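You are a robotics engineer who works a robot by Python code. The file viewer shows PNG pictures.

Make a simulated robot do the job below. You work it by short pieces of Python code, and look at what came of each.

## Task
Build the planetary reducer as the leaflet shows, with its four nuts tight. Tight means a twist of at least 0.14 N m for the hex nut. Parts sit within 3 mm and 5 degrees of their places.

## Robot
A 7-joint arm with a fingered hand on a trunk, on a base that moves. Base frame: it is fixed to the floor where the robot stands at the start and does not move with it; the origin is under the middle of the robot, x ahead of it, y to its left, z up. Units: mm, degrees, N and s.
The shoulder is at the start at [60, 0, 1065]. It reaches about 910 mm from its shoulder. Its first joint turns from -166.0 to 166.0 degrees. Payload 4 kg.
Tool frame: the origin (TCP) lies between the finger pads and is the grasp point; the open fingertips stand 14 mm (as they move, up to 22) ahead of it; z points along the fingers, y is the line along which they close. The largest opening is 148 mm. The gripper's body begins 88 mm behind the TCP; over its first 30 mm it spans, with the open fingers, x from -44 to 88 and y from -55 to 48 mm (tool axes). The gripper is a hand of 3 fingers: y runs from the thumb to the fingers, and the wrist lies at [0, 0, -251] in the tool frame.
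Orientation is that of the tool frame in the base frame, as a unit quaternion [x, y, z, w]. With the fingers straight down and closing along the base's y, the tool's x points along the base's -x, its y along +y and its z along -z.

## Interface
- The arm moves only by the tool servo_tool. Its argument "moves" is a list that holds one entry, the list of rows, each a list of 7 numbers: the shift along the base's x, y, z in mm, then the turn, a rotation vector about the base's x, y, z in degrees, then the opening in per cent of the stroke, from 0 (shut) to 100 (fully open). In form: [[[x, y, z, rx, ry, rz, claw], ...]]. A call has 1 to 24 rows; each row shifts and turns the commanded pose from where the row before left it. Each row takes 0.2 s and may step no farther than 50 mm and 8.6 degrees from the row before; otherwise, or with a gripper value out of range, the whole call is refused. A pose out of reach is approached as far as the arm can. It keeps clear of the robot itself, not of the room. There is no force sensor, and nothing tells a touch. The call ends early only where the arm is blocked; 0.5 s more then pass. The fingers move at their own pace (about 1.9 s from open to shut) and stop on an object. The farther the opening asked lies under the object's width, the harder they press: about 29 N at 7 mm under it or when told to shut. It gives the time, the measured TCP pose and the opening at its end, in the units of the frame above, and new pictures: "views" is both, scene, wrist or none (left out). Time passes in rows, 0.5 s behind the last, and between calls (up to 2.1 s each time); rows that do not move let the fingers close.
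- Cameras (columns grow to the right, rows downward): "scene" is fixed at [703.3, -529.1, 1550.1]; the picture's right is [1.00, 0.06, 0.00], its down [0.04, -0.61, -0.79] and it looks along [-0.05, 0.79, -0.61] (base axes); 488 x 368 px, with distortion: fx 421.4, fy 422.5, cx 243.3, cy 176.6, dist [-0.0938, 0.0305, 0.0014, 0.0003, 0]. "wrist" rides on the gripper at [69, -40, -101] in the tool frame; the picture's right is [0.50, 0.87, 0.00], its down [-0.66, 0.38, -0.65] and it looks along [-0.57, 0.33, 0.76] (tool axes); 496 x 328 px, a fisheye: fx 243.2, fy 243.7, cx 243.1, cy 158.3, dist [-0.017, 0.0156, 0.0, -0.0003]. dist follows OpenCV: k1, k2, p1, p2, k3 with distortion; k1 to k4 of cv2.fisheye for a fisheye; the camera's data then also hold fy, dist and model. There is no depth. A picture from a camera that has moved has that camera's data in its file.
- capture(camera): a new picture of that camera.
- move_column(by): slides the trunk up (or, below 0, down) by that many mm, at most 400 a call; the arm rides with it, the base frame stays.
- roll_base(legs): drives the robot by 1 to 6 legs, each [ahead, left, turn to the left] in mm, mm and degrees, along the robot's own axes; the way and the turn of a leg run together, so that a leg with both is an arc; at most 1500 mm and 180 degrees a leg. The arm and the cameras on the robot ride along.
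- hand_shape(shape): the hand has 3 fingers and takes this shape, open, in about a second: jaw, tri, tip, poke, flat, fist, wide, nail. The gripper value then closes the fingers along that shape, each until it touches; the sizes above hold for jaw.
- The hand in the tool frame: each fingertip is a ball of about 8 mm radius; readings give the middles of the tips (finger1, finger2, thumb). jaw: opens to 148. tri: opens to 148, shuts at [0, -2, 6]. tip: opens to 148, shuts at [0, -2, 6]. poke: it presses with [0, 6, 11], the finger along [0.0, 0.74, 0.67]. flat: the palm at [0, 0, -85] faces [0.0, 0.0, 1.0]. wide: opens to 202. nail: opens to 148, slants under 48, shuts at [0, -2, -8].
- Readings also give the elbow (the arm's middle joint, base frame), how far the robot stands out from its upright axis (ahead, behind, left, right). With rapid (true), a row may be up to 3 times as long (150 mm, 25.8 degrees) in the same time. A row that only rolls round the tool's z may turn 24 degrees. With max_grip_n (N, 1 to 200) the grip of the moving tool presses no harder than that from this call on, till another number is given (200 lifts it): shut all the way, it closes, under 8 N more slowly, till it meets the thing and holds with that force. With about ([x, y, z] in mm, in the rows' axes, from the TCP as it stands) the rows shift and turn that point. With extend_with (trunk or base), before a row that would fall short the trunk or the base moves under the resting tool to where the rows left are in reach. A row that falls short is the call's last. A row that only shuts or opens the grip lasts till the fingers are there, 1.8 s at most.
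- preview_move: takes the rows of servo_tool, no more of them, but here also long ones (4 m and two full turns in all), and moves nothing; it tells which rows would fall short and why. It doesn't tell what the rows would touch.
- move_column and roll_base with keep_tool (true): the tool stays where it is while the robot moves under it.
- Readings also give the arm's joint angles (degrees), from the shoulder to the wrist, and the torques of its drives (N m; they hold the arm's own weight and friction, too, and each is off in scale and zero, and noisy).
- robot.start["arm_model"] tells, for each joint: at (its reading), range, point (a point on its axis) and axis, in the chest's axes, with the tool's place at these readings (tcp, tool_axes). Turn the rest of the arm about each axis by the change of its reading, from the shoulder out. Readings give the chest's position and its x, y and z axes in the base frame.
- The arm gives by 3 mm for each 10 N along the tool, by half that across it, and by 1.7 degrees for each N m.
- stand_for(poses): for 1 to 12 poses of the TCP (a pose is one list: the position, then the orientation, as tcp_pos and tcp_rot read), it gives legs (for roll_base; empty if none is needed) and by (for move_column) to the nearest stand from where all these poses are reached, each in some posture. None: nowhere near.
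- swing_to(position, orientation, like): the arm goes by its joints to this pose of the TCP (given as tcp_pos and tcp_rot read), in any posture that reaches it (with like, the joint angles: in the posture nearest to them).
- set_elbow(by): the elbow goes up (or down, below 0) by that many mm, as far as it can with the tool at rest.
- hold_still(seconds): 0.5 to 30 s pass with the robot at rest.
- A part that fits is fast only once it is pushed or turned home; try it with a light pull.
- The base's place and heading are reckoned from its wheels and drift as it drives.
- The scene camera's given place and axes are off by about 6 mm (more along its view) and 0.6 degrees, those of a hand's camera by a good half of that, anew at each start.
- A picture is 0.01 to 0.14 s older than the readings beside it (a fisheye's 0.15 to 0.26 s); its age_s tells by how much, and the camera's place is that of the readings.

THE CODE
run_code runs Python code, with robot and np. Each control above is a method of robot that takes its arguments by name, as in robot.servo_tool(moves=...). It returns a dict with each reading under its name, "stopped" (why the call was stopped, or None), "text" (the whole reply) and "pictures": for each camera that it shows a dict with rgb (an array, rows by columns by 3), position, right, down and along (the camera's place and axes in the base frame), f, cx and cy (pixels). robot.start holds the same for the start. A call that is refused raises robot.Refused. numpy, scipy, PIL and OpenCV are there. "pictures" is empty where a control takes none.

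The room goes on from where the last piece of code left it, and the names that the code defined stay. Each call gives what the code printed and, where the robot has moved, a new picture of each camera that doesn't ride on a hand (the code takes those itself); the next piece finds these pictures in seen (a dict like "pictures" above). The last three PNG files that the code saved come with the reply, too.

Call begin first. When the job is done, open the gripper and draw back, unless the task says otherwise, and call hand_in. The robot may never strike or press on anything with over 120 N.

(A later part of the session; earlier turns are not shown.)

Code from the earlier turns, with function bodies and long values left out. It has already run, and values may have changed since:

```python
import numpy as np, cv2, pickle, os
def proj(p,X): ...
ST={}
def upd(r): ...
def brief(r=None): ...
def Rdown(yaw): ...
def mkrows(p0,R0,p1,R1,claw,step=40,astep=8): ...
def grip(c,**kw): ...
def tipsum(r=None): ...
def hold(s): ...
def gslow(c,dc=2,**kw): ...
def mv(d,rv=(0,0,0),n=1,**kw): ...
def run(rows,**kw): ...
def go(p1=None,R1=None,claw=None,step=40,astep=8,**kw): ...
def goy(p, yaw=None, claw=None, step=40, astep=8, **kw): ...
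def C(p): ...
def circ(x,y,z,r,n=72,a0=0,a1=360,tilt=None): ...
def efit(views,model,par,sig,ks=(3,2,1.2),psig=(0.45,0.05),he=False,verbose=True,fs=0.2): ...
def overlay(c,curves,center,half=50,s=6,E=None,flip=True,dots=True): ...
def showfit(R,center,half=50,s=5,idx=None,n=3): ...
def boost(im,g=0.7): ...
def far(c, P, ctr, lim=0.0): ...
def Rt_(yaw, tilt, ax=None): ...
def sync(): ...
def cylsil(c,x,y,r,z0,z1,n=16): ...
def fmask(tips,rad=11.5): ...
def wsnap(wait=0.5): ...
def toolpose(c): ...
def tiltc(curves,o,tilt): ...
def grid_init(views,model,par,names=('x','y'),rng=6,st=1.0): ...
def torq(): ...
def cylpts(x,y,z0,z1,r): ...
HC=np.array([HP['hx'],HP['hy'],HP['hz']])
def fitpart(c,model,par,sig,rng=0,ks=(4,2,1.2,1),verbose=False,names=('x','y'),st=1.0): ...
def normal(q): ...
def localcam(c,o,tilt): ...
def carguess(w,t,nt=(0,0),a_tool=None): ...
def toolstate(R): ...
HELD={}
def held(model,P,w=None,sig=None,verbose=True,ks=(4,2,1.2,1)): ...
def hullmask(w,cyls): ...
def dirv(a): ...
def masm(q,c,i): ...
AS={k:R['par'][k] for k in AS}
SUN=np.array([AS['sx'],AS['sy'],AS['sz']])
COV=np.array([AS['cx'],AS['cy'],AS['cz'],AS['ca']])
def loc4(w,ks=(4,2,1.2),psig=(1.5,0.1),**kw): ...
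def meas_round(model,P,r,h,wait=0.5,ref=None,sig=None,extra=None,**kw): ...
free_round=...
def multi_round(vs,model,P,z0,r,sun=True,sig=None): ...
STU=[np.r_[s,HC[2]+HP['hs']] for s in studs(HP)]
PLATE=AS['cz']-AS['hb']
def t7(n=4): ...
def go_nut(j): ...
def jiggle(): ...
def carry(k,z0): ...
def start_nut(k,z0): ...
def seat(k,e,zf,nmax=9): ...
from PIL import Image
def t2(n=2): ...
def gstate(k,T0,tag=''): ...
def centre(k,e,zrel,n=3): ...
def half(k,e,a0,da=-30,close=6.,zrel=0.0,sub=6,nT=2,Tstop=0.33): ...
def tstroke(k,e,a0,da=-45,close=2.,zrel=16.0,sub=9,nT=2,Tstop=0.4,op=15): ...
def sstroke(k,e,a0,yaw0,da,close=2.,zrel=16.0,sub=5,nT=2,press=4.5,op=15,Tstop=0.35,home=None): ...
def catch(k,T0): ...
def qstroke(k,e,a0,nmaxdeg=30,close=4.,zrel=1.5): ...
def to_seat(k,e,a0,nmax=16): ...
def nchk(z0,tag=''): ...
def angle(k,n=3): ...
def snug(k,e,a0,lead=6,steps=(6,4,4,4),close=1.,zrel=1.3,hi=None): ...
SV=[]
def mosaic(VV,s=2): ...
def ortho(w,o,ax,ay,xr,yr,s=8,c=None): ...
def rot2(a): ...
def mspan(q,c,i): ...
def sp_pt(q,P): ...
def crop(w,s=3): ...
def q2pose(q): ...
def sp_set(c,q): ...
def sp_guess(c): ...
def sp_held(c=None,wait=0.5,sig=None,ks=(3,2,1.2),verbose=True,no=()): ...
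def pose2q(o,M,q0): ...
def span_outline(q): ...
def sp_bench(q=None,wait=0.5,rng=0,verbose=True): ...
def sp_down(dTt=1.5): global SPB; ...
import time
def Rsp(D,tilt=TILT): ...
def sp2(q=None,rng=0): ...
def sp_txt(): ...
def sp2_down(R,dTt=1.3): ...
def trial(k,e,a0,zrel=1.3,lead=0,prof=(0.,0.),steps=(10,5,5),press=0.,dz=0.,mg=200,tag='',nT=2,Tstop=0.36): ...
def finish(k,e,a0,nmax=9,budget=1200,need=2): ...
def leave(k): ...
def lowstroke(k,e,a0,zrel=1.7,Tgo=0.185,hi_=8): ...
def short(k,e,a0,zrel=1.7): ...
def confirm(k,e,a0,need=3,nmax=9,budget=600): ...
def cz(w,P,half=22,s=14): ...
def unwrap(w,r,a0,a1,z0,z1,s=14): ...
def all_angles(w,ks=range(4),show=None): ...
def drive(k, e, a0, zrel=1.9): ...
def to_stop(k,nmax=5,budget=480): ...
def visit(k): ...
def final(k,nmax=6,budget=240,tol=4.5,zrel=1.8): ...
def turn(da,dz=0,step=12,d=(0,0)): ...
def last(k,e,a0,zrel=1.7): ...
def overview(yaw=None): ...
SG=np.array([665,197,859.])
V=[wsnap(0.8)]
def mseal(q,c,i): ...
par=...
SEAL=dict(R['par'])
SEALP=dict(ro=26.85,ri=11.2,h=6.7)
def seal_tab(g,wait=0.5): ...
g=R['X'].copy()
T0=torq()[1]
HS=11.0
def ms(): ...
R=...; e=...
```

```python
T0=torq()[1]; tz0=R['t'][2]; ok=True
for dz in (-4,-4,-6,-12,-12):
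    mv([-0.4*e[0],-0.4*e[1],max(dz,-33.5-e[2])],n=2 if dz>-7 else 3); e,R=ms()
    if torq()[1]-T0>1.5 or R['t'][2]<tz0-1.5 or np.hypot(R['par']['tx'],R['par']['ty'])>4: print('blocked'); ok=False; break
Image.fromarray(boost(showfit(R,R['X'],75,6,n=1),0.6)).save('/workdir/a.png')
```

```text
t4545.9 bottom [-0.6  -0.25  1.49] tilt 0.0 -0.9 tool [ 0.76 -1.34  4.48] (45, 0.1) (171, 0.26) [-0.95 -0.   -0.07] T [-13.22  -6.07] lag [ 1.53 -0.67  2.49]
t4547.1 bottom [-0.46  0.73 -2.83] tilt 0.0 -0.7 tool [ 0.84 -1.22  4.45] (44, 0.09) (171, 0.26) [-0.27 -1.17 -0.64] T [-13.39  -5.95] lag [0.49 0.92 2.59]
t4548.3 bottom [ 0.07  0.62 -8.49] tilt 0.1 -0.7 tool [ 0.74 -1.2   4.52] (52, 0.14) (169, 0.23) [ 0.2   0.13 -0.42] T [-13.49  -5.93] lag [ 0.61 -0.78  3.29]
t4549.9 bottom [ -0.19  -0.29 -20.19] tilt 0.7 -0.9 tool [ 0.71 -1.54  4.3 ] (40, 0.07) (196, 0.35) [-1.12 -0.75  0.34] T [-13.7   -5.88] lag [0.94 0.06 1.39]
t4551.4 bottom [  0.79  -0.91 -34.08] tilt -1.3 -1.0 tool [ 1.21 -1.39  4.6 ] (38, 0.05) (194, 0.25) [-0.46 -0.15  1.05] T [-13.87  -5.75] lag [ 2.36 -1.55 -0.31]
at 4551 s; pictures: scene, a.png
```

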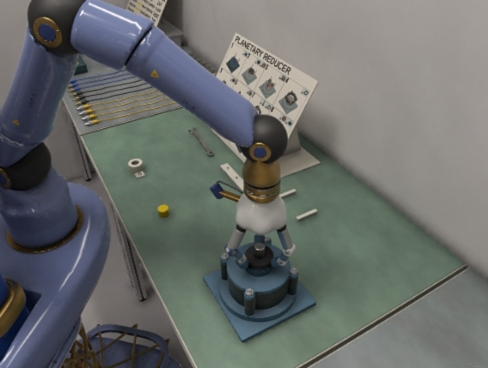

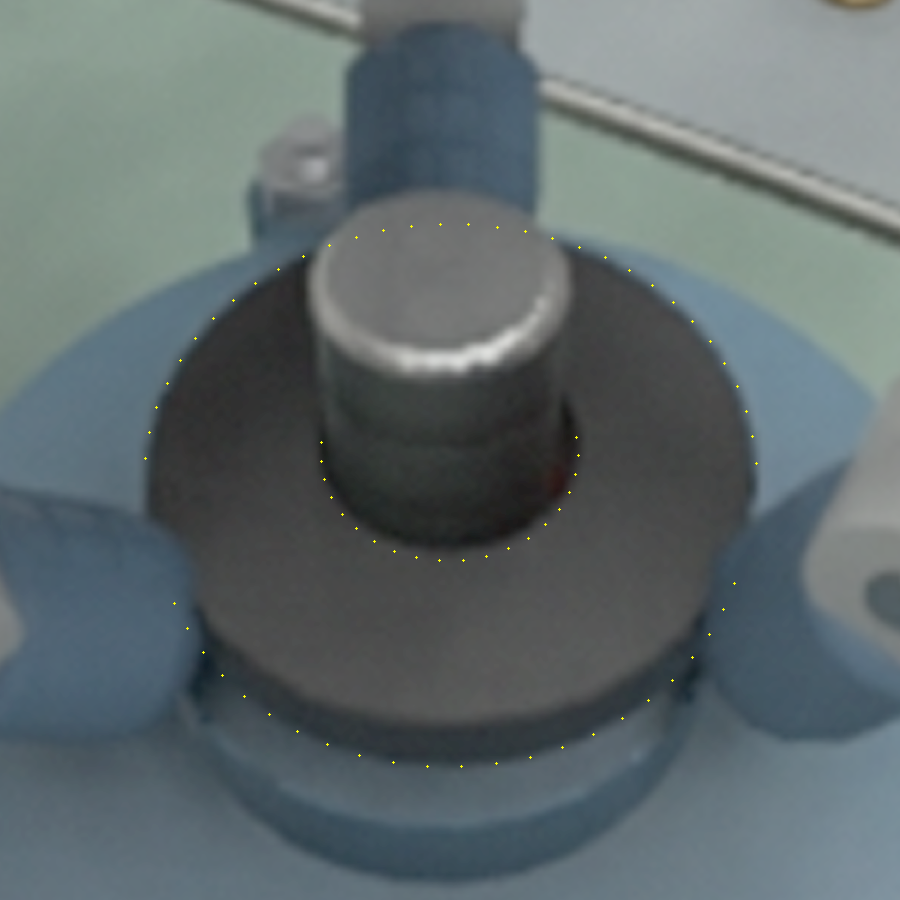

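```python
ref=np.r_[(COV[:2]+SUN[:2])/2,SUN[2]]
def ms(): return meas_round(mseal,SEALP,27,HS,ref=ref)
e=e+SUN-ref
for dz in (-3.5,-3,-2.5):
    mv([-0.5*e[0],-0.5*e[1],dz],n=2); e,R=ms()
    if torq()[1]-T0>0.8 or R['t'][2]<tz0-1.2: break
run([[0,0,0,0,0,0,c_] for c_ in (38.,42.,46.)]+[[0,0,12,0,0,0,46.]]*2); ST['claw']=46.
R=free_round(mseal,SEALP,79.,27,rng=5)
Image.fromarray(boost(showfit(R,R['X'],70,6,n=1),0.6)).save('/workdir/a.png')
```

```text
t4552.7 bottom [  1.03  -0.58 -36.61] tilt -0.6 -0.9 tool [ 0.83 -1.63  4.41] (39, 0.08) (195, 0.26) [0.01 0.36 0.59] T [-13.7   -5.79] lag [ 2.38 -0.98  0.89]
t4554.0 bottom [ -2.39   0.35 -37.1 ] tilt -2.5 3.0 tool [ 2.85 -2.12  2.97] (42, 0.17) (186, 0.21) [-1.07  0.31  0.19] T [-11.79  -4.28] lag [ 2.69 -1.97  2.89]
part [-0.22 -0.39 80.29] tilt -0.2 -0.7 (49, 0.12) (194, 0.24)
at 4557 s; pictures: scene, a.png
```

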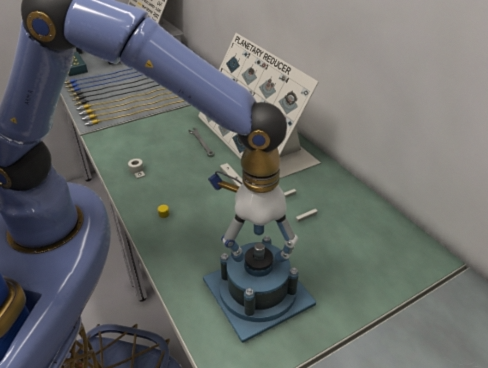

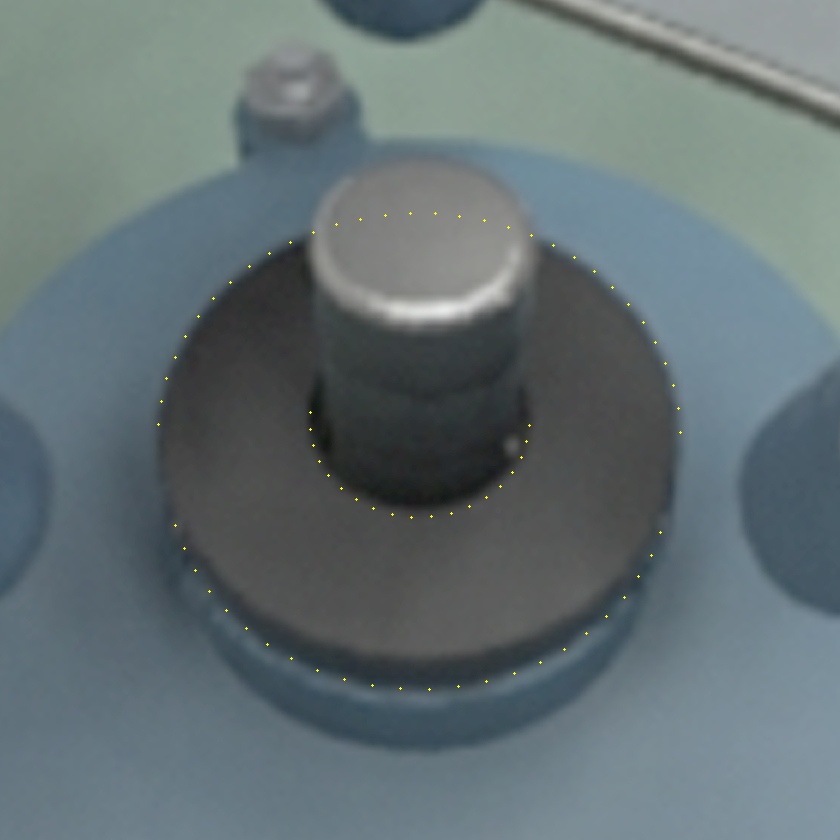

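```python
grip(17); c=loc4(wsnap(0.5)); p,Rr=toolpose(c); e=p-np.r_[COV[:2],HC[2]+80+16]; print(e,tipsum())
mv([-0.7*e[0],-0.7*e[1],3-e[2]],n=2,max_grip_n=200); c=loc4(wsnap(0)); p,Rr=toolpose(c); e=p-np.r_[COV[:2],HC[2]+80+16]; print(e); T0=torq()[1]; zs=ST['p'][2]-e[2]
dn=0
for dz in (-5,-3,-3,-2):
    mv([-0.3*e[0] if dn==0 else 0,-0.3*e[1] if dn==0 else 0,dz],n=2); dn-=dz; print('cmd %.0f z %.1f dT2 %.1f'%(dn,ST['p'][2]-zs,torq()[1]-T0),tipsum())
    if torq()[1]-T0>14 or ST['r']['stopped']: break
sync(); run([[0,0,10,0,0,0,17.],[0,0,8,0,0,0,30.],[0,0,0,0,0,0,46.],[0,0,0,0,0,0,46.]]); ST['claw']=46.
R=free_round(mseal,SEALP,79.,27,rng=5)
Image.fromarray(boost(showfit(R,R['X'],70,6,n=1),0.6)).save('/workdir/a.png')
```

```text
[ 0.31  1.57 14.37] w 25.2 r [20.5 20.9 21.1] z [6.  6.1 6.5]
[0.33 1.48 4.27]
cmd 5 z 2.2 dT2 4.3 w 26.3 r [20.5 20.2 21.1] z [6.  6.3 6.5]
cmd 8 z 2.1 dT2 7.7 w 25.6 r [20.9 19.4 19.9] z [6.1 5.7 5.9]
cmd 11 z 2.4 dT2 11.5 w 24.4 r [20.3 19.7 19.9] z [5.9 5.5 5.9]
cmd 13 z 3.3 dT2 12.9 w 25.2 r [21.1 20.6 19.9] z [6.1 6.3 5.9]
part [-0.05 -0.13 81.03] tilt 0.4 1.1 (62, 0.18) (208, 0.23)
at 4565 s; pictures: scene, a.png
```

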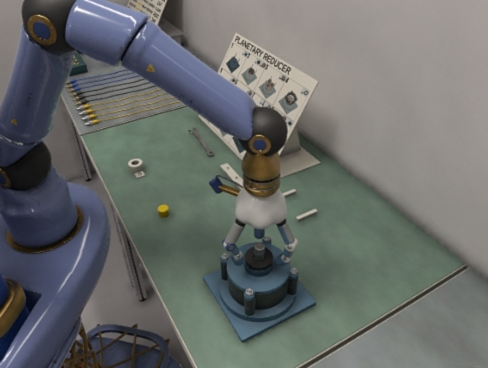

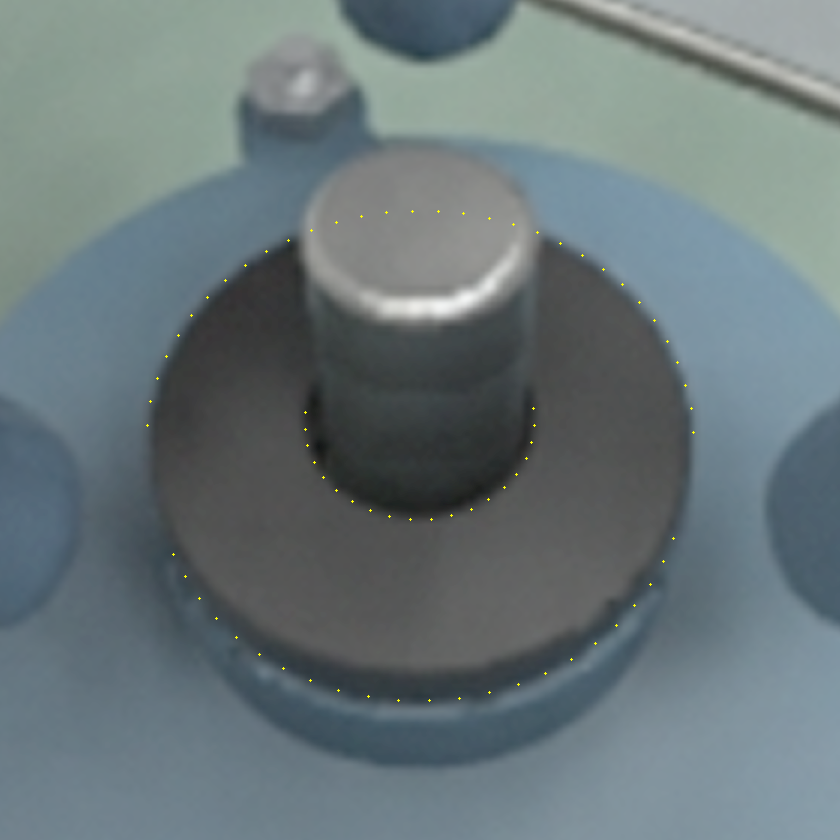

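```python
def sideview(z=992,back=58,yaws=(35,49,20,-30,-41)):
    grip(8); goy(np.r_[ST['cp'][:2],1040],step=30)
    for y in yaws:
        pv=np.r_[(SUN-dirv(y+30)*back)[:2],z]; p1=np.r_[pv[:2],1040]; n=int(np.ceil(abs(y-ST['yaw'])/90))+1
        rows=[[*map(float,(p1-ST['cp'])/n),0,0,float((y-ST['yaw'])/n),8]]*n; rv=(Rt_(y,62)*Rdown(y).inv()).as_rotvec(degrees=True)
        rows+=[[0,0,0,*map(float,rv/4),8]]*4+[[0,0,float(z-1040),0,0,0,8]]; t=robot.preview_move(moves=[rows])['text'].split('\n')[0]; print(y,t[:80])
        if t.startswith('every'): break
    else: return None
    goy(p1,y,step=45,astep=8.5); go(p1,Rt_(y,62),step=45,astep=8.5); sync(); go(pv,step=20); return wsnap(0.6)
def upright():
    go(np.r_[ST['cp'][:2],1040],step=30); go(ST['cp'],Rdown(ST['yaw']),astep=8.5); sync()
w=sideview(); SIDE2=w
Image.fromarray(boost(overlay(C(w),[],np.r_[SUN[:2],HC[2]+80],60,12),0.6)).save('/workdir/a.png')
def lz(w,x,y,h=32,s=12): return boost(cv2.resize(np.ascontiguousarray(w['rgb'][::-1,::-1][max(0,y-h):y+h,max(0,x-h):x+h]),(2*h*s//1,2*h*s//1),interpolation=cv2.INTER_CUBIC),0.7)
Image.fromarray(np.hstack([lz(SV[3],463,140,h=28,s=11),lz(SV[2],452,155,h=28,s=11),lz(SV[0],454,150,h=28,s=11)])).save('/workdir/b.png'); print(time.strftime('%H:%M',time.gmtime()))
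```

```text
off by [ -0.9   0.  -14.2]
35 would fall short: row 7, 8 (row 7: the arm would meet the robot's body; short by
49 would fall short: row 7, 8 (row 7: the arm would meet the robot's body; short by
20 would fall short: row 6, 7 (row 6: joint 1, 7 at its end (1 is at the shoulder);
-30 would fall short: row 5, 6, 7 (row 5: the arm can't take that pose from this pos
-41 would fall short: row 5, 6, 7 (row 5: joint 4 at its end (1 is at the shoulder);
Traceback (most recent call last):
  File "code295", line 13, in <module>
    Image.fromarray(boost(overlay(C(w),[],np.r_[SUN[:2],HC[2]+80],60,12),0.6)).save('/workdir/a.png')
                                  ~^^^
TypeError: 'NoneType' object is not subscriptable
at 4568 s; pictures: scene
```

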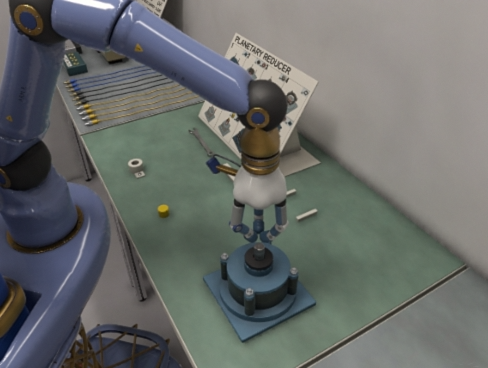

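```python
brief(); print(ST['cp'],tipsum(),torq())
sync(); grip(46); goy(np.r_[SUN[:2],1012],step=15); w=wsnap(0.6)
R=multi_round([w],mseal,SEALP,81.,27)
Image.fromarray(boost(showfit(R,R['X'],80,6,n=1),0.6)).save('/workdir/a.png')
def lz(w,x,y,h=32,s=12): return boost(cv2.resize(np.ascontiguousarray(w['rgb'][::-1,::-1][max(0,y-h):y+h,max(0,x-h):x+h]),(2*h*s//1,2*h*s//1),interpolation=cv2.INTER_CUBIC),0.7)
Image.fromarray(np.hstack([lz(SV[3],463,140,h=28,s=11),lz(SV[2],452,158,h=28,s=11),lz(SV[0],454,150,h=28,s=11)])).save('/workdir/b.png')
```

```text
t 4568.0 p [691.7, 4.4, 1025.8] q [0.471, 0.882, 0.001, 0.001] w 12.0 J [98.7, 23.1, 9.6, 96.8, -4.3, 60.2, -38.9] stop None
[ 692.6    4.4 1040. ] w 12.0 r [12.2 10.6 12. ] z [4.5 5.5 4.7] [  0.31 -12.54   0.15  -6.4   -0.02   0.15   0.  ]
sx=693.60(0.35) sy=5.71(0.22) sz=989.31(0.60) cx=693.27(0.13) cy=5.88(0.13) ca=78.47(0.14)
 n/med: 197/0.19
sun [  0.32  -0.22 110.33] cover [-0.01 -0.05]
x=693.05(0.17) y=5.81(0.13) z=959.98(0.47) tx=0.16(0.75) ty=1.13(0.89)
 n/med: 53/0.12
part [-0.23 -0.12 81.01]
at 4570 s; pictures: scene, a.png, b.png
```

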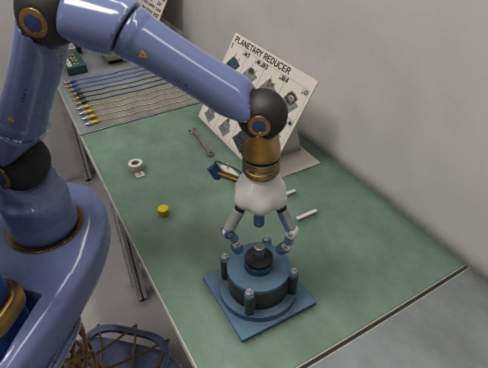

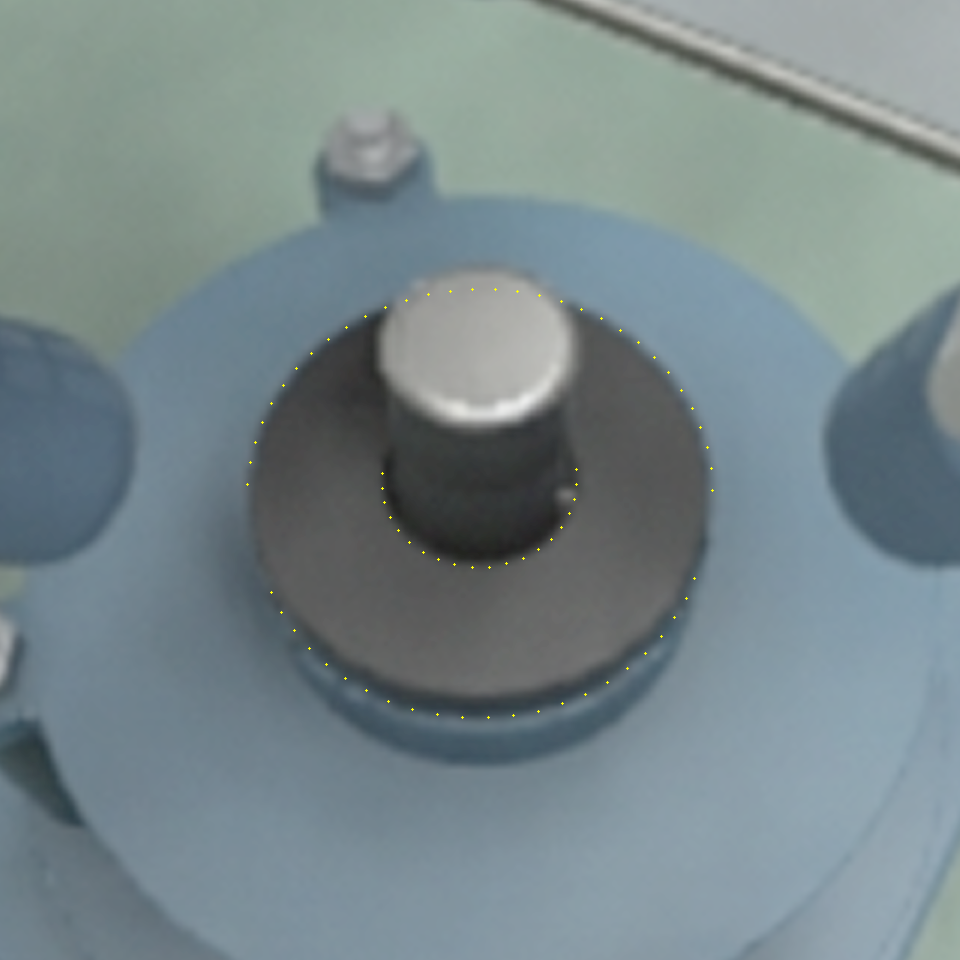

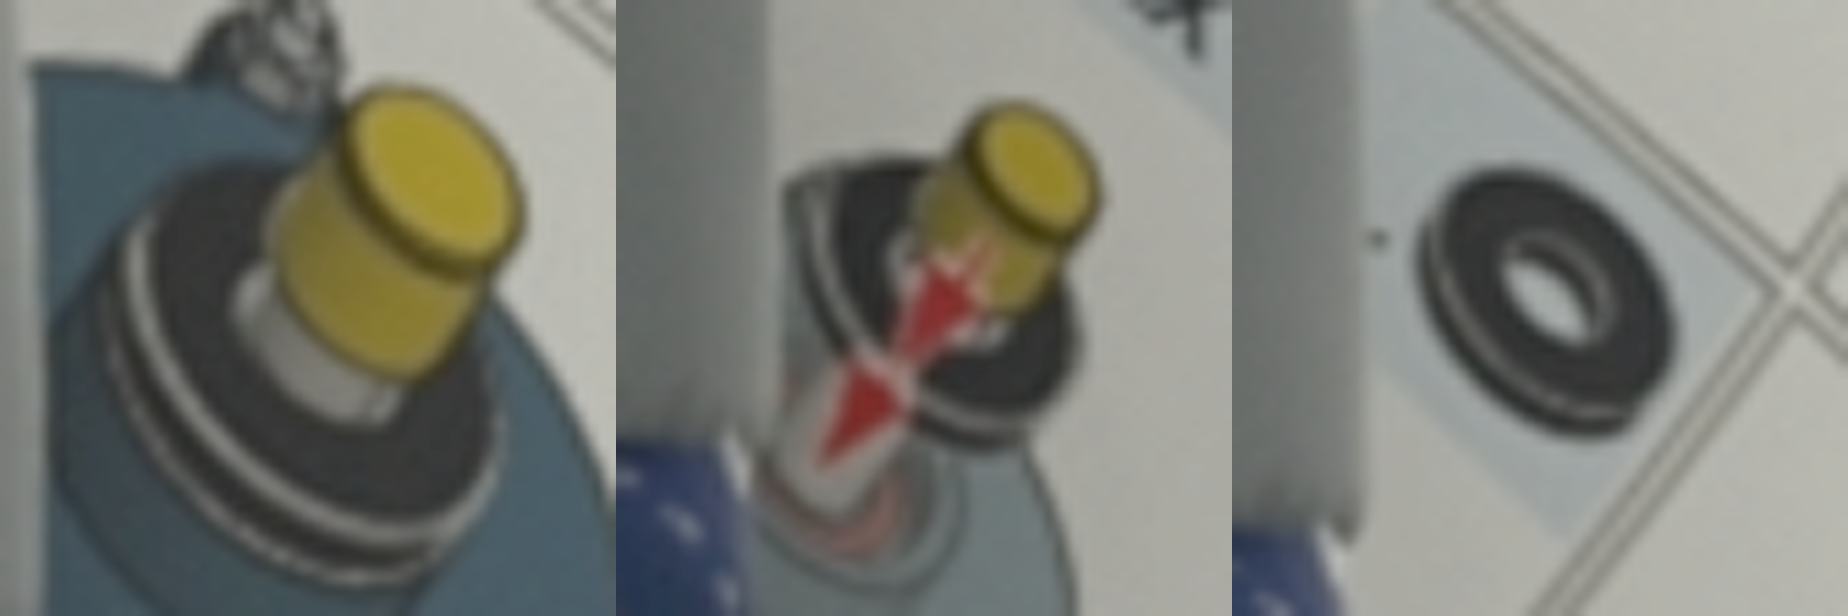

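```python
def sideview(dz=48):
    goy(np.r_[ST['cp'][:2],1040],step=20); sync(); pv=np.r_[STU[3][:2],PLATE+dz]+dirv(-11)*12; p1=np.r_[pv[:2],1040]
    goy(p1,49,claw=12,step=45,astep=8.5); go(p1,Rt_(49,62),step=45,astep=8); sync(); go(pv,step=20); brief(); return wsnap(0.6)
w=sideview(); SIDE2=w
Image.fromarray(boost(overlay(C(w),[],np.r_[SUN[:2],HC[2]+76],70,11),0.55)).save('/workdir/a.png'); print(C(w)['position']-HC)
```

```text
t 4576.9 p [773.6, -8.6, 981.2] q [-0.354, 0.78, 0.421, 0.299] w 17.8 J [138.9, 66.9, 49.2, 70.4, 16.2, 72.7, -170.2] stop None
[  57.54 -134.73   80.98]
at 4578 s; pictures: scene, a.png
```

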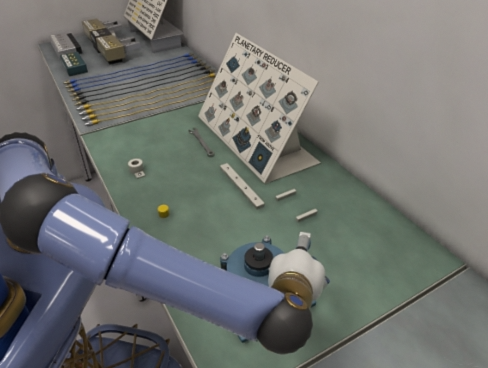

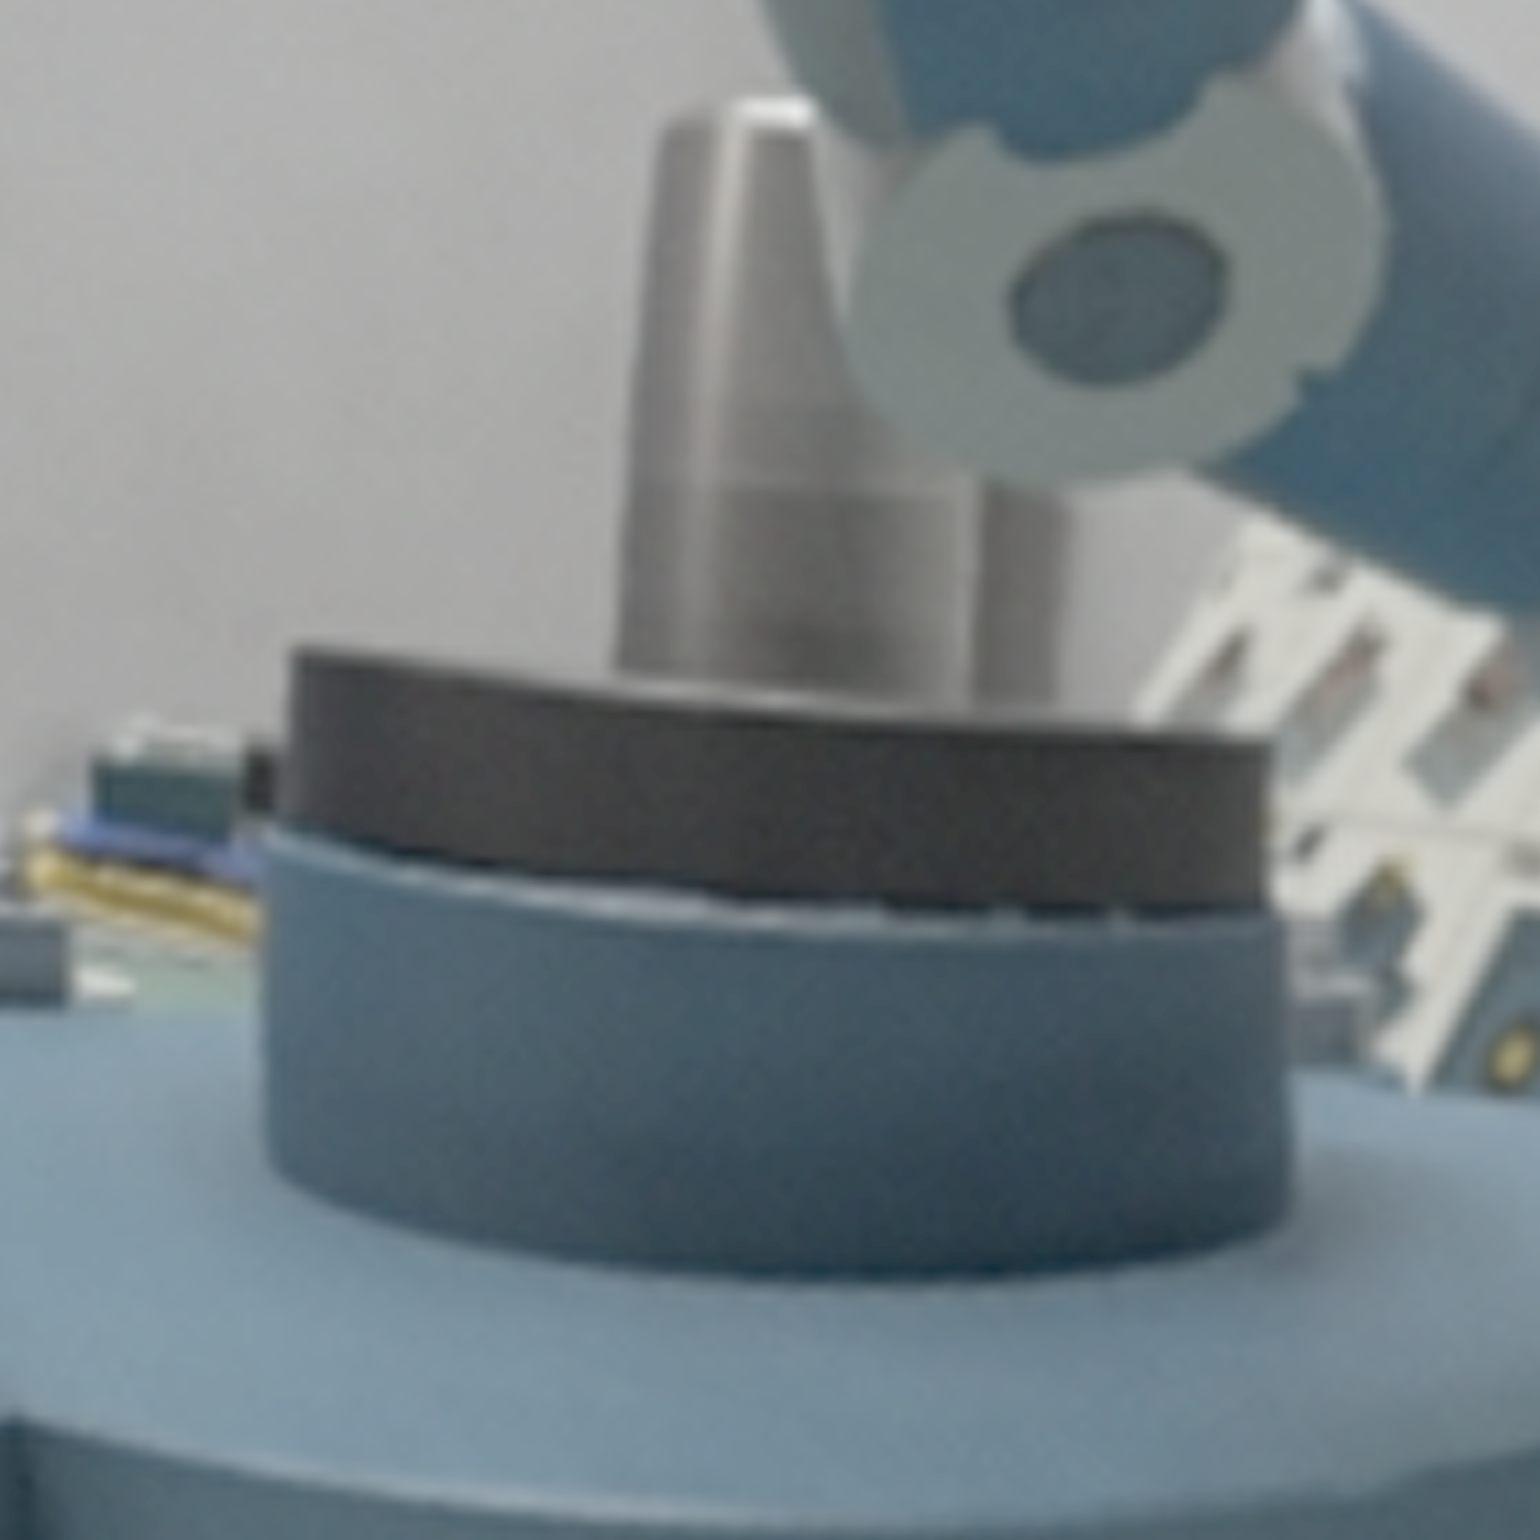

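```python
upright(); CG=np.array([448.6,224.5,869.2])
goy([620,120,1030],-56,claw=32,step=45,astep=8.5); sync()
print(robot.preview_move(moves=[mkrows(ST['cp'],ST['cR'],CG+[0,0,70],ST['cR'],32,45,8)+[[0,0,-70,0,0,0,32]]])['text'].split('\n')[0][:200])
goy(CG+[0,0,70],step=40); sync(); V=[wsnap(0.8)]; goy(CG+[0,0,28],step=20); V.append(wsnap(0.6)); brief()
def mcap(q,c,i):
    o=[q['x'],q['y'],q['z']]; tl=(q.get('tx',0),q.get('ty',0)); lc=localcam(c,np.array(o),tl)
    P,T=circ(0,0,-0.4,q['r'],48); cv=[(P,T,0,far(lc,P,(0,0),-0.1))]
    P,T=circ(0,0,-q['h'],q['r'],48); cv.append((P,T,0,~far(lc,P,(0,0),-0.35)))
    cv+=[x+(0,None) for x in cylsil(lc,0,0,q['r'],-q['h']+1,-2,10)]
    return tiltc(cv,o,tl)
par=grid_init([C(v) for v in V],mcap,dict(x=CG[0],y=CG[1],z=CG[2],r=12.9,h=20.),names=('x','y','z'),rng=(6,6,3),st=1.5)
R=efit([C(v) for v in V],mcap,par,dict(x=4,y=4,z=2,r=1,h=2),ks=(4,3,2,1.2),psig=(0.6,0.05)); CAP=dict(R['par'])
Image.fromarray(boost(showfit(R,[CAP['x'],CAP['y'],860],45,8,n=2),0.7)).save('/workdir/a.png')
```

```text
every row is in reach
  off by [-3.1  1.7 -4.2]
t 4587.3 p [451.3, 224.6, 896.3] q [0.472, 0.881, 0.001, -0.001] w 47.3 J [71.5, 12.9, 24.8, 145.3, -13.4, 23.5, 14.0] stop None
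x=448.59(0.93) y=224.41(0.60) z=872.44(1.69) r=12.80(0.16) h=21.20(0.44)
 n/med: 58/0.09 60/0.14
at 4587 s; pictures: scene, a.png
```

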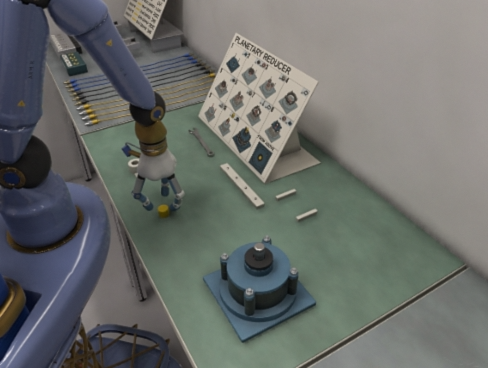

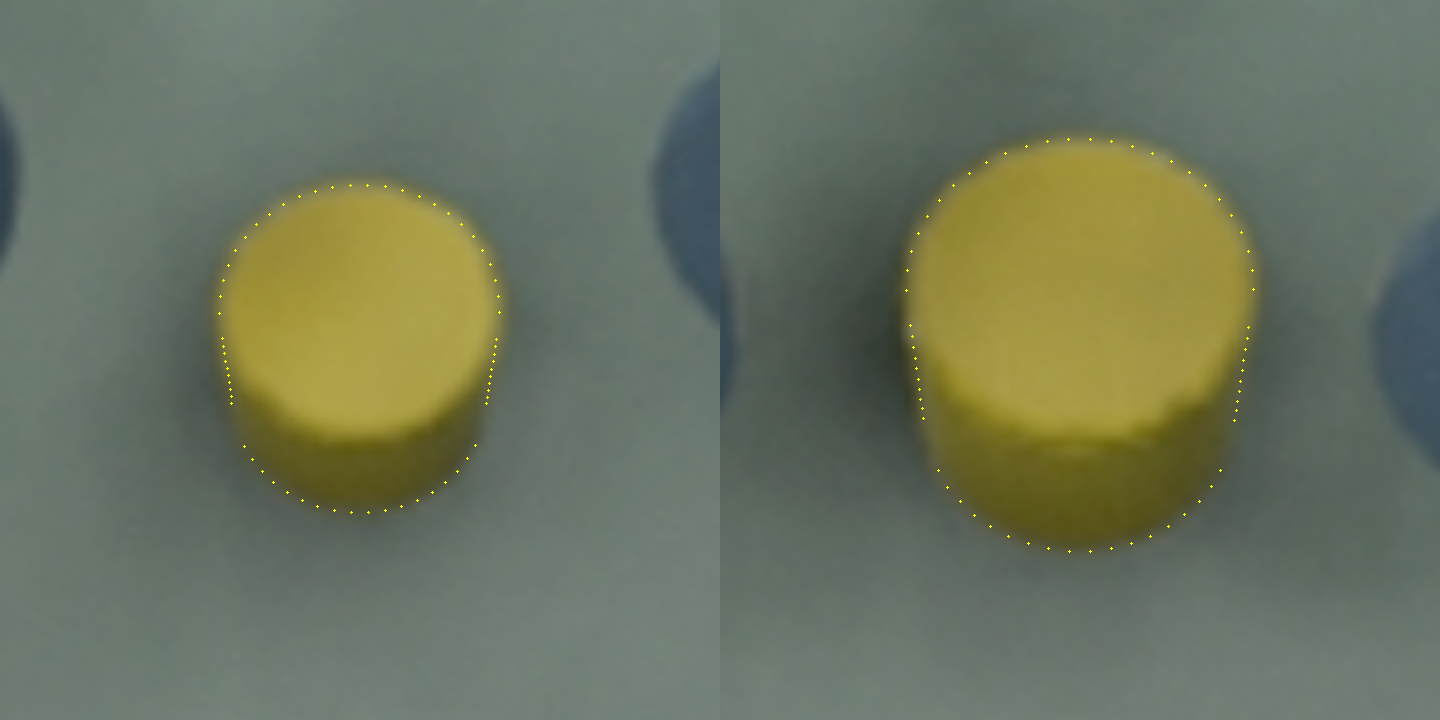

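```python
CAPP=dict(r=12.85,h=21.6)
def cap_tab(g,wait=0.5):
    w=wsnap(wait); R=fitpart(w,mcap,dict(CAPP,x=g[0],y=g[1],z=g[2]),dict(x=5,y=5,z=0.8),rng=2,ks=(2,1.5,1)); ST['w']=w
    print('  cap',R['X'],'tool',R['t'],R['q'],'T2 %.1f'%torq()[1]); return R
g=np.array([CAP['x'],CAP['y'],871.4]); R=cap_tab(g,0); grip(26)
mv(ST['cR'].apply(R['t']-[0,0,6]),n=2); R=cap_tab(g)
for i in range(4):
    if np.hypot(*R['t'][:2])<0.8 and abs(R['t'][2]+1.5)<1: break
    mv(ST['cR'].apply((R['t']-[0,0,-1.5])*[0.6,0.6,0.8]),n=2); R=cap_tab(g)
gslow(20,2,max_grip_n=8); gslow(13,1.2); hold(0.6); R=cap_tab(g); print(tipsum(),np.array(ST['r']['fingertips']).mean(0)); HELD['s']=toolstate(R)
mv([0,0,10],n=3); R=held(mcap,CAPP,sig=dict(x=2,y=2,z=0.7,tx=2,ty=2)); jiggle(); R=held(mcap,CAPP,sig=dict(x=2,y=2,z=0.7,tx=2,ty=2))
Image.fromarray(boost(showfit(R,R['X']-[0,0,8],50,9,n=1),0.7)).save('/workdir/a.png')
```

```text
cap [449.2  224.28 871.67] tool [ 0.59 -1.98 25.48] (60, 0.15) T2 -7.5
  cap [449.68 223.16 871.55] tool [1.94 0.18 6.08] (46, 0.11) T2 -8.3
  cap [448.69 224.36 871.07] tool [ 1.38 -0.35  0.67] (38, 0.14) T2 -8.4
  cap [449.54 224.31 871.81] tool [ 0.07 -0.56 -0.31] (38, 0.16) T2 -8.5
  cap [449.15 224.6  871.6 ] tool [ 0.69  0.47 -0.97] (40, 0.18) T2 -8.0
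  cap [448.79 223.44 871.54] tool [-0.3   0.1  -0.98] (41, 0.24) T2 -8.2
  cap [448.18 223.94 871.78] tool [ 0.46 -0.13 -1.22] (14, 0.1) T2 -8.2
w 24.9 r [18.4 18.5 19. ] z [5.1 4.8 5. ] [-0.23 -0.4   4.97]
held [ 0.37 -0.44 -1.49] n [-0.73  0.08] a 123.6 (14, 0.05) w 24.9 r [18.4 18.5 19. ] z [5.1 4.8 5. ] [-7.64 -2.87]
held [ 0.32 -0.42 -1.7 ] n [-1.23  0.1 ] a 123.6 (13, 0.07) w 24.9 r [18.4 18.5 19. ] z [5.1 4.8 5. ] [-7.97 -2.92]
at 4601 s; pictures: scene, a.png
```

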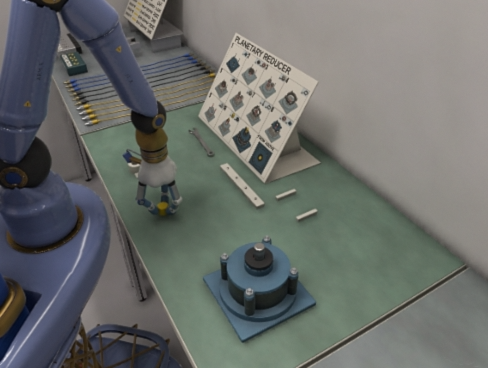

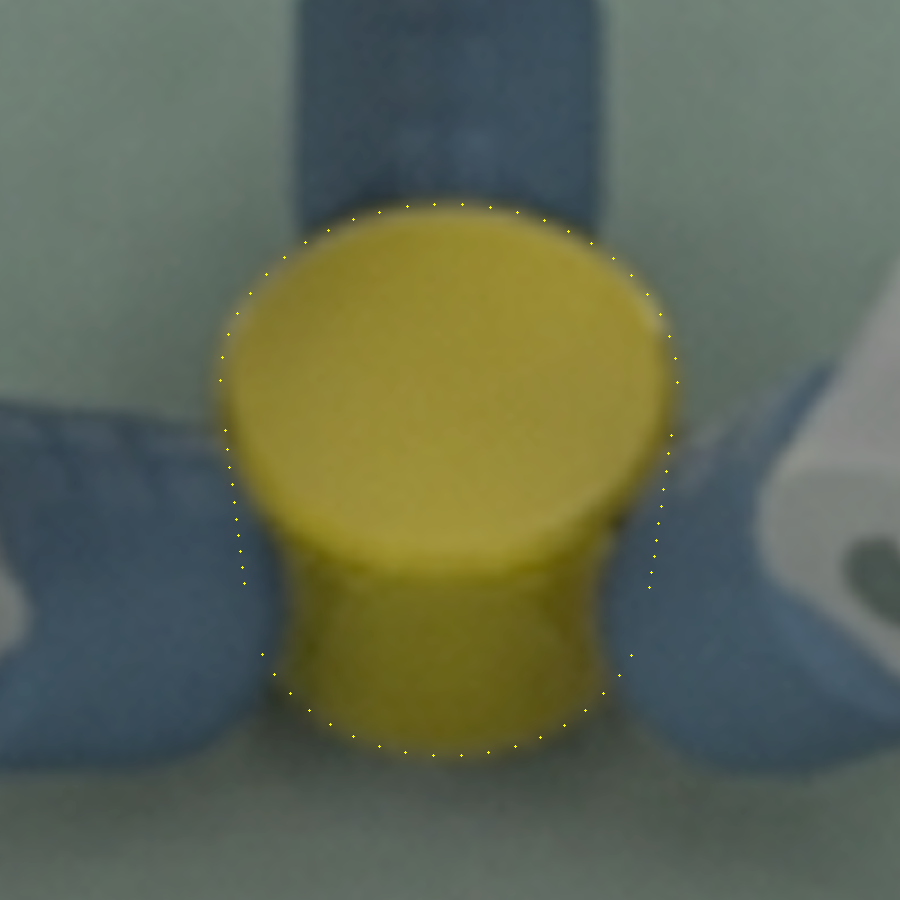

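```python
AS['occ']=[(COV[0],COV[1],27.,950.,960.3)]; AS['boss']=0
sync(); goy(np.r_[ST['cp'][:2]+[20,-10],960],step=25); goy([560,130,1040],step=35); goy(np.r_[(SUN+dirv(-26)*40)[:2],1040],step=35); sync()
def capmask(w):
    g=carguess(w,*HELD['s']); X=np.array([g['x'],g['y'],g['z']]); return X,hullmask(w,[(X[0],X[1],13.2,X[2]-22,X[2])])
w=wsnap(0.8); X,wm=capmask(w)
R=efit([C(wm)],masm,AS,dict(sx=0.7,sy=0.7,sz=0.2),ks=(4,2,1.2),psig=(1.5,0.1)); q=R['par']; SUN[:2]=q['sx'],q['sy']; AS['sx'],AS['sy']=q['sx'],q['sy']; print(SUN-HC)
def mc(wait=0.5):
    w=wsnap(wait); X,wm=capmask(w); c=loc4(wm,top=0); m=fmask(w['tips'],9.0).astype(np.uint8)
    h=cv2.convexHull(proj(C(w),cylpts(X[0],X[1],X[2]-1,X[2],12.9)).round().astype(np.int32)); cv2.fillConvexPoly(m,h,0); cv2.polylines(m,[h],True,0,9); c['mask']=m>0
    R=held(mcap2,CAPP,w=c,verbose=False,sig=dict(x=2,y=2,z=0.6,tx=2,ty=2),ks=(2,1.5,1)); q=R['par']; e=R['X']-normal(q)*CAPP['h']-SUN; ST['w']=w
    print('t%.1f bottom'%ST['r']['clock'],e,'tilt %.1f %.1f'%(q['tx'],q['ty']),'tool',R['t'],R['q'],c['nfit'],'T2 %.1f'%torq()[1],'lag',ST['p']-ST['cp']); return e,R
def mcap2(q,c,i):
    o=[q['x'],q['y'],q['z']]; tl=(q.get('tx',0),q.get('ty',0)); lc=localcam(c,np.array(o),tl)
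    P,T=circ(0,0,-0.4,q['r'],60); cv=[(P,T,0,far(lc,P,(0,0),-0.1))]
    P,T=circ(0,0,-q['h'],q['r'],90); cv.append((P,T,0,~far(lc,P,(0,0),-0.75)))
    return tiltc(cv,o,tl)
goy(np.r_[SUN[:2],1024],step=20); e,R=mc()
for i in range(5):
    if np.hypot(*e[:2])<0.4 and e[2]<6: break
    g_=0.8 if np.hypot(*e[:2])>2 else 0.55; mv([-g_*e[0],-g_*e[1],-0.7*(e[2]-3.5)],n=2 if e[2]>8 else 1); e,R=mc()
Image.fromarray(boost(showfit(R,R['X']-[0,0,18],60,8,n=1),0.7)).save('/workdir/a.png')
```

```text
sx=693.02(0.20) sy=6.85(0.18) sz=989.43(0.20)
 n/med: 158/0.24
[ -0.26   0.93 110.49]
t4607.7 bottom [-0.21  2.14 12.98] tilt 1.2 -0.7 tool [ 0.44 -0.72 -1.78] (52, 0.14) (144, 0.27) T2 -12.5 lag [ 0.68  1.35 -0.8 ]
t4608.9 bottom [-0.26  1.03  5.97] tilt 1.0 -0.9 tool [ 0.67 -0.83 -1.97] (52, 0.11) (142, 0.23) T2 -13.1 lag [ 0.31  1.36 -1.96]
t4609.9 bottom [-0.2   0.03  3.48] tilt 1.1 -1.5 tool [ 0.69 -0.97 -1.94] (53, 0.1) (138, 0.25) T2 -13.2 lag [-1.03  0.73 -3.24]
at 4610 s; pictures: scene, a.png
```

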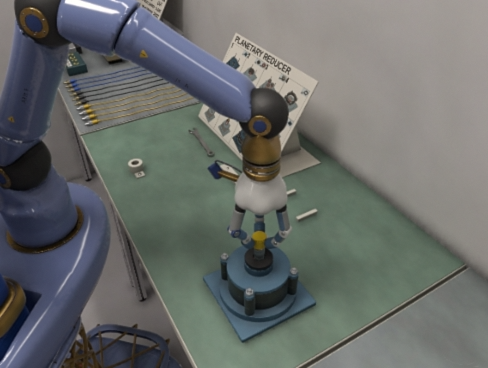

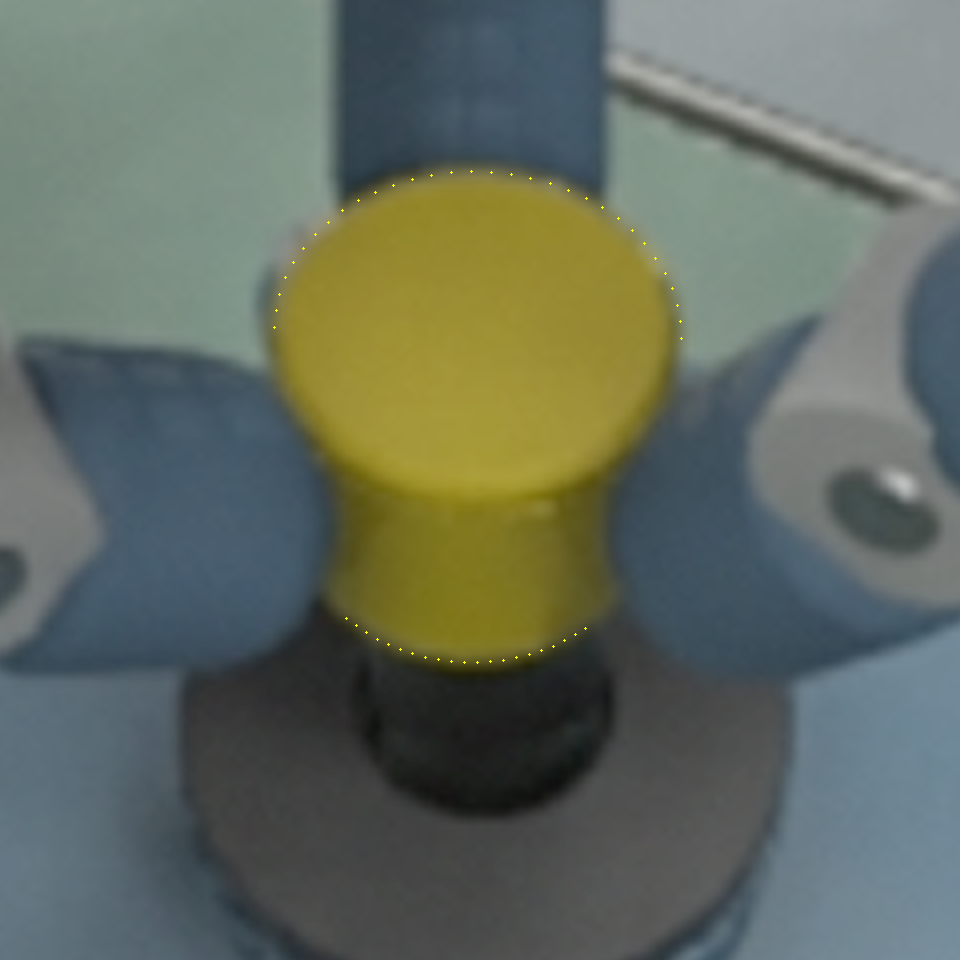

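```python
old=SUN.copy(); SUN[:2]=HC[:2]+[0.05,0.05]; AS['sx'],AS['sy']=SUN[:2]; e=e+old-SUN
for i in range(3):
    if np.hypot(*e[:2])<0.4: break
    mv([-0.55*e[0],-0.55*e[1],-0.3*(e[2]-2.5)]); e,R=mc()
T0=torq()[1]; tz0=R['t'][2]; ims=[boost(showfit(R,R['X']-[0,0,18],50,6,n=1),0.7)]
for dz in (-2.5,-2.5,-3,-4,-4,-4,-3):
    mv([-0.4*e[0],-0.4*e[1],dz],n=2); e,R=mc()
    if torq()[1]-T0>1.5 or R['t'][2]<tz0-1.5 or np.hypot(R['par']['tx'],R['par']['ty'])>5: print('blocked'); break
ims.append(boost(showfit(R,R['X']-[0,0,18],50,6,n=1),0.7))
Image.fromarray(np.hstack(ims)).save('/workdir/a.png')
```

```text
t4610.8 bottom [-0.75  0.79  3.79] tilt 1.4 -2.0 tool [ 0.78 -1.44 -2.2 ] (53, 0.09) (137, 0.23) T2 -13.1 lag [-1.21  1.23 -2.94]
t4611.7 bottom [-0.63 -0.18  3.77] tilt 1.1 -2.5 tool [ 0.97 -1.56 -2.32] (53, 0.1) (136, 0.23) T2 -13.2 lag [ 0.17  0.66 -2.35]
t4612.6 bottom [-0.64 -0.25  3.68] tilt 0.9 -2.7 tool [ 1.13 -1.66 -2.42] (53, 0.07) (137, 0.26) T2 -13.1 lag [-0.07  0.46 -2.27]
t4613.9 bottom [-0.14  0.21  0.71] tilt 0.8 -3.0 tool [ 1.24 -1.71 -2.51] (53, 0.09) (134, 0.25) T2 -13.3 lag [-0.53  1.76 -1.87]
t4615.1 bottom [-0.27  0.18 -1.22] tilt -0.4 -2.9 tool [ 1.9  -1.49 -2.27] (53, 0.09) (135, 0.24) T2 -13.0 lag [ 0.02  1.05 -1.77]
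t4616.3 bottom [ 0.24 -0.38 -5.4 ] tilt -0.1 -2.8 tool [ 1.66 -1.46 -2.2 ] (53, 0.09) (134, 0.23) T2 -13.2 lag [-1.09  0.62 -3.37]
t4617.5 bottom [ 0.15  0.1  -8.98] tilt -0.3 -2.5 tool [ 1.48 -1.47 -2.  ] (53, 0.11) (136, 0.18) T2 -13.2 lag [-0.19  1.97 -1.27]
t4618.6 bottom [  0.14  -0.17 -11.89] tilt -0.3 -2.3 tool [ 1.4  -1.39 -1.88] (53, 0.11) (134, 0.2) T2 -13.4 lag [-0.03  1.11 -0.77]
t4619.8 bottom [  0.3   -0.11 -15.41] tilt 0.1 -2.1 tool [ 1.29 -1.3  -1.84] (53, 0.11) (137, 0.22) T2 -13.6 lag [-0.17  1.34 -0.27]
t4621.0 bottom [  0.    -0.5  -17.61] tilt 0.2 -0.6 tool [ 1.06 -1.13 -2.19] (52, 0.09) (136, 0.21) T2 -11.8 lag [ 0.55  2.   -0.47]
at 4621 s; pictures: scene, a.png
```

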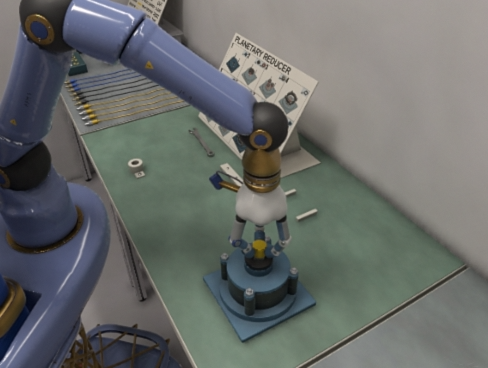

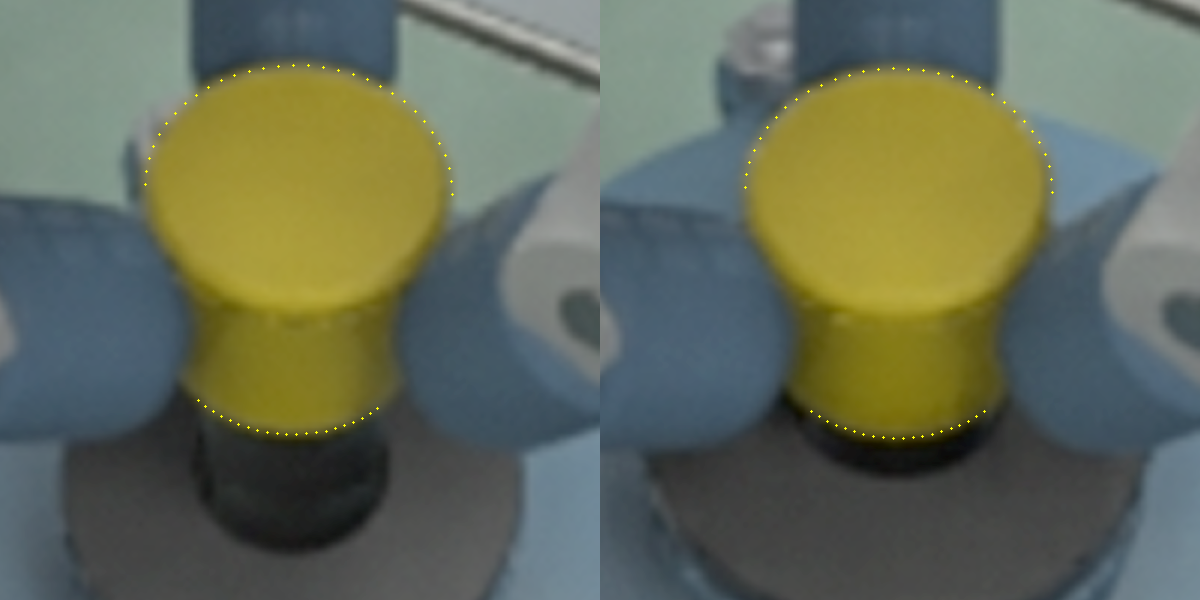

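```python
import time
for i in range(2):
    mv([0,0,-1.2]); e,R=mc()
w=ST['w']
Image.fromarray(w['rgb']).resize((992,656),Image.BICUBIC).save('/workdir/a.png')
```

```text
t4621.7 bottom [ -0.05  -0.54 -17.52] tilt 0.0 -0.3 tool [ 0.96 -1.03 -2.37] (52, 0.11) (136, 0.2) T2 -11.1 lag [0.45 2.   0.53]
t4622.6 bottom [ -0.03  -0.51 -17.64] tilt -0.0 -0.3 tool [ 0.83 -0.99 -2.58] (52, 0.09) (139, 0.21) T2 -10.1 lag [0.45 2.   1.43]
at 4623 s; pictures: scene, a.png
```

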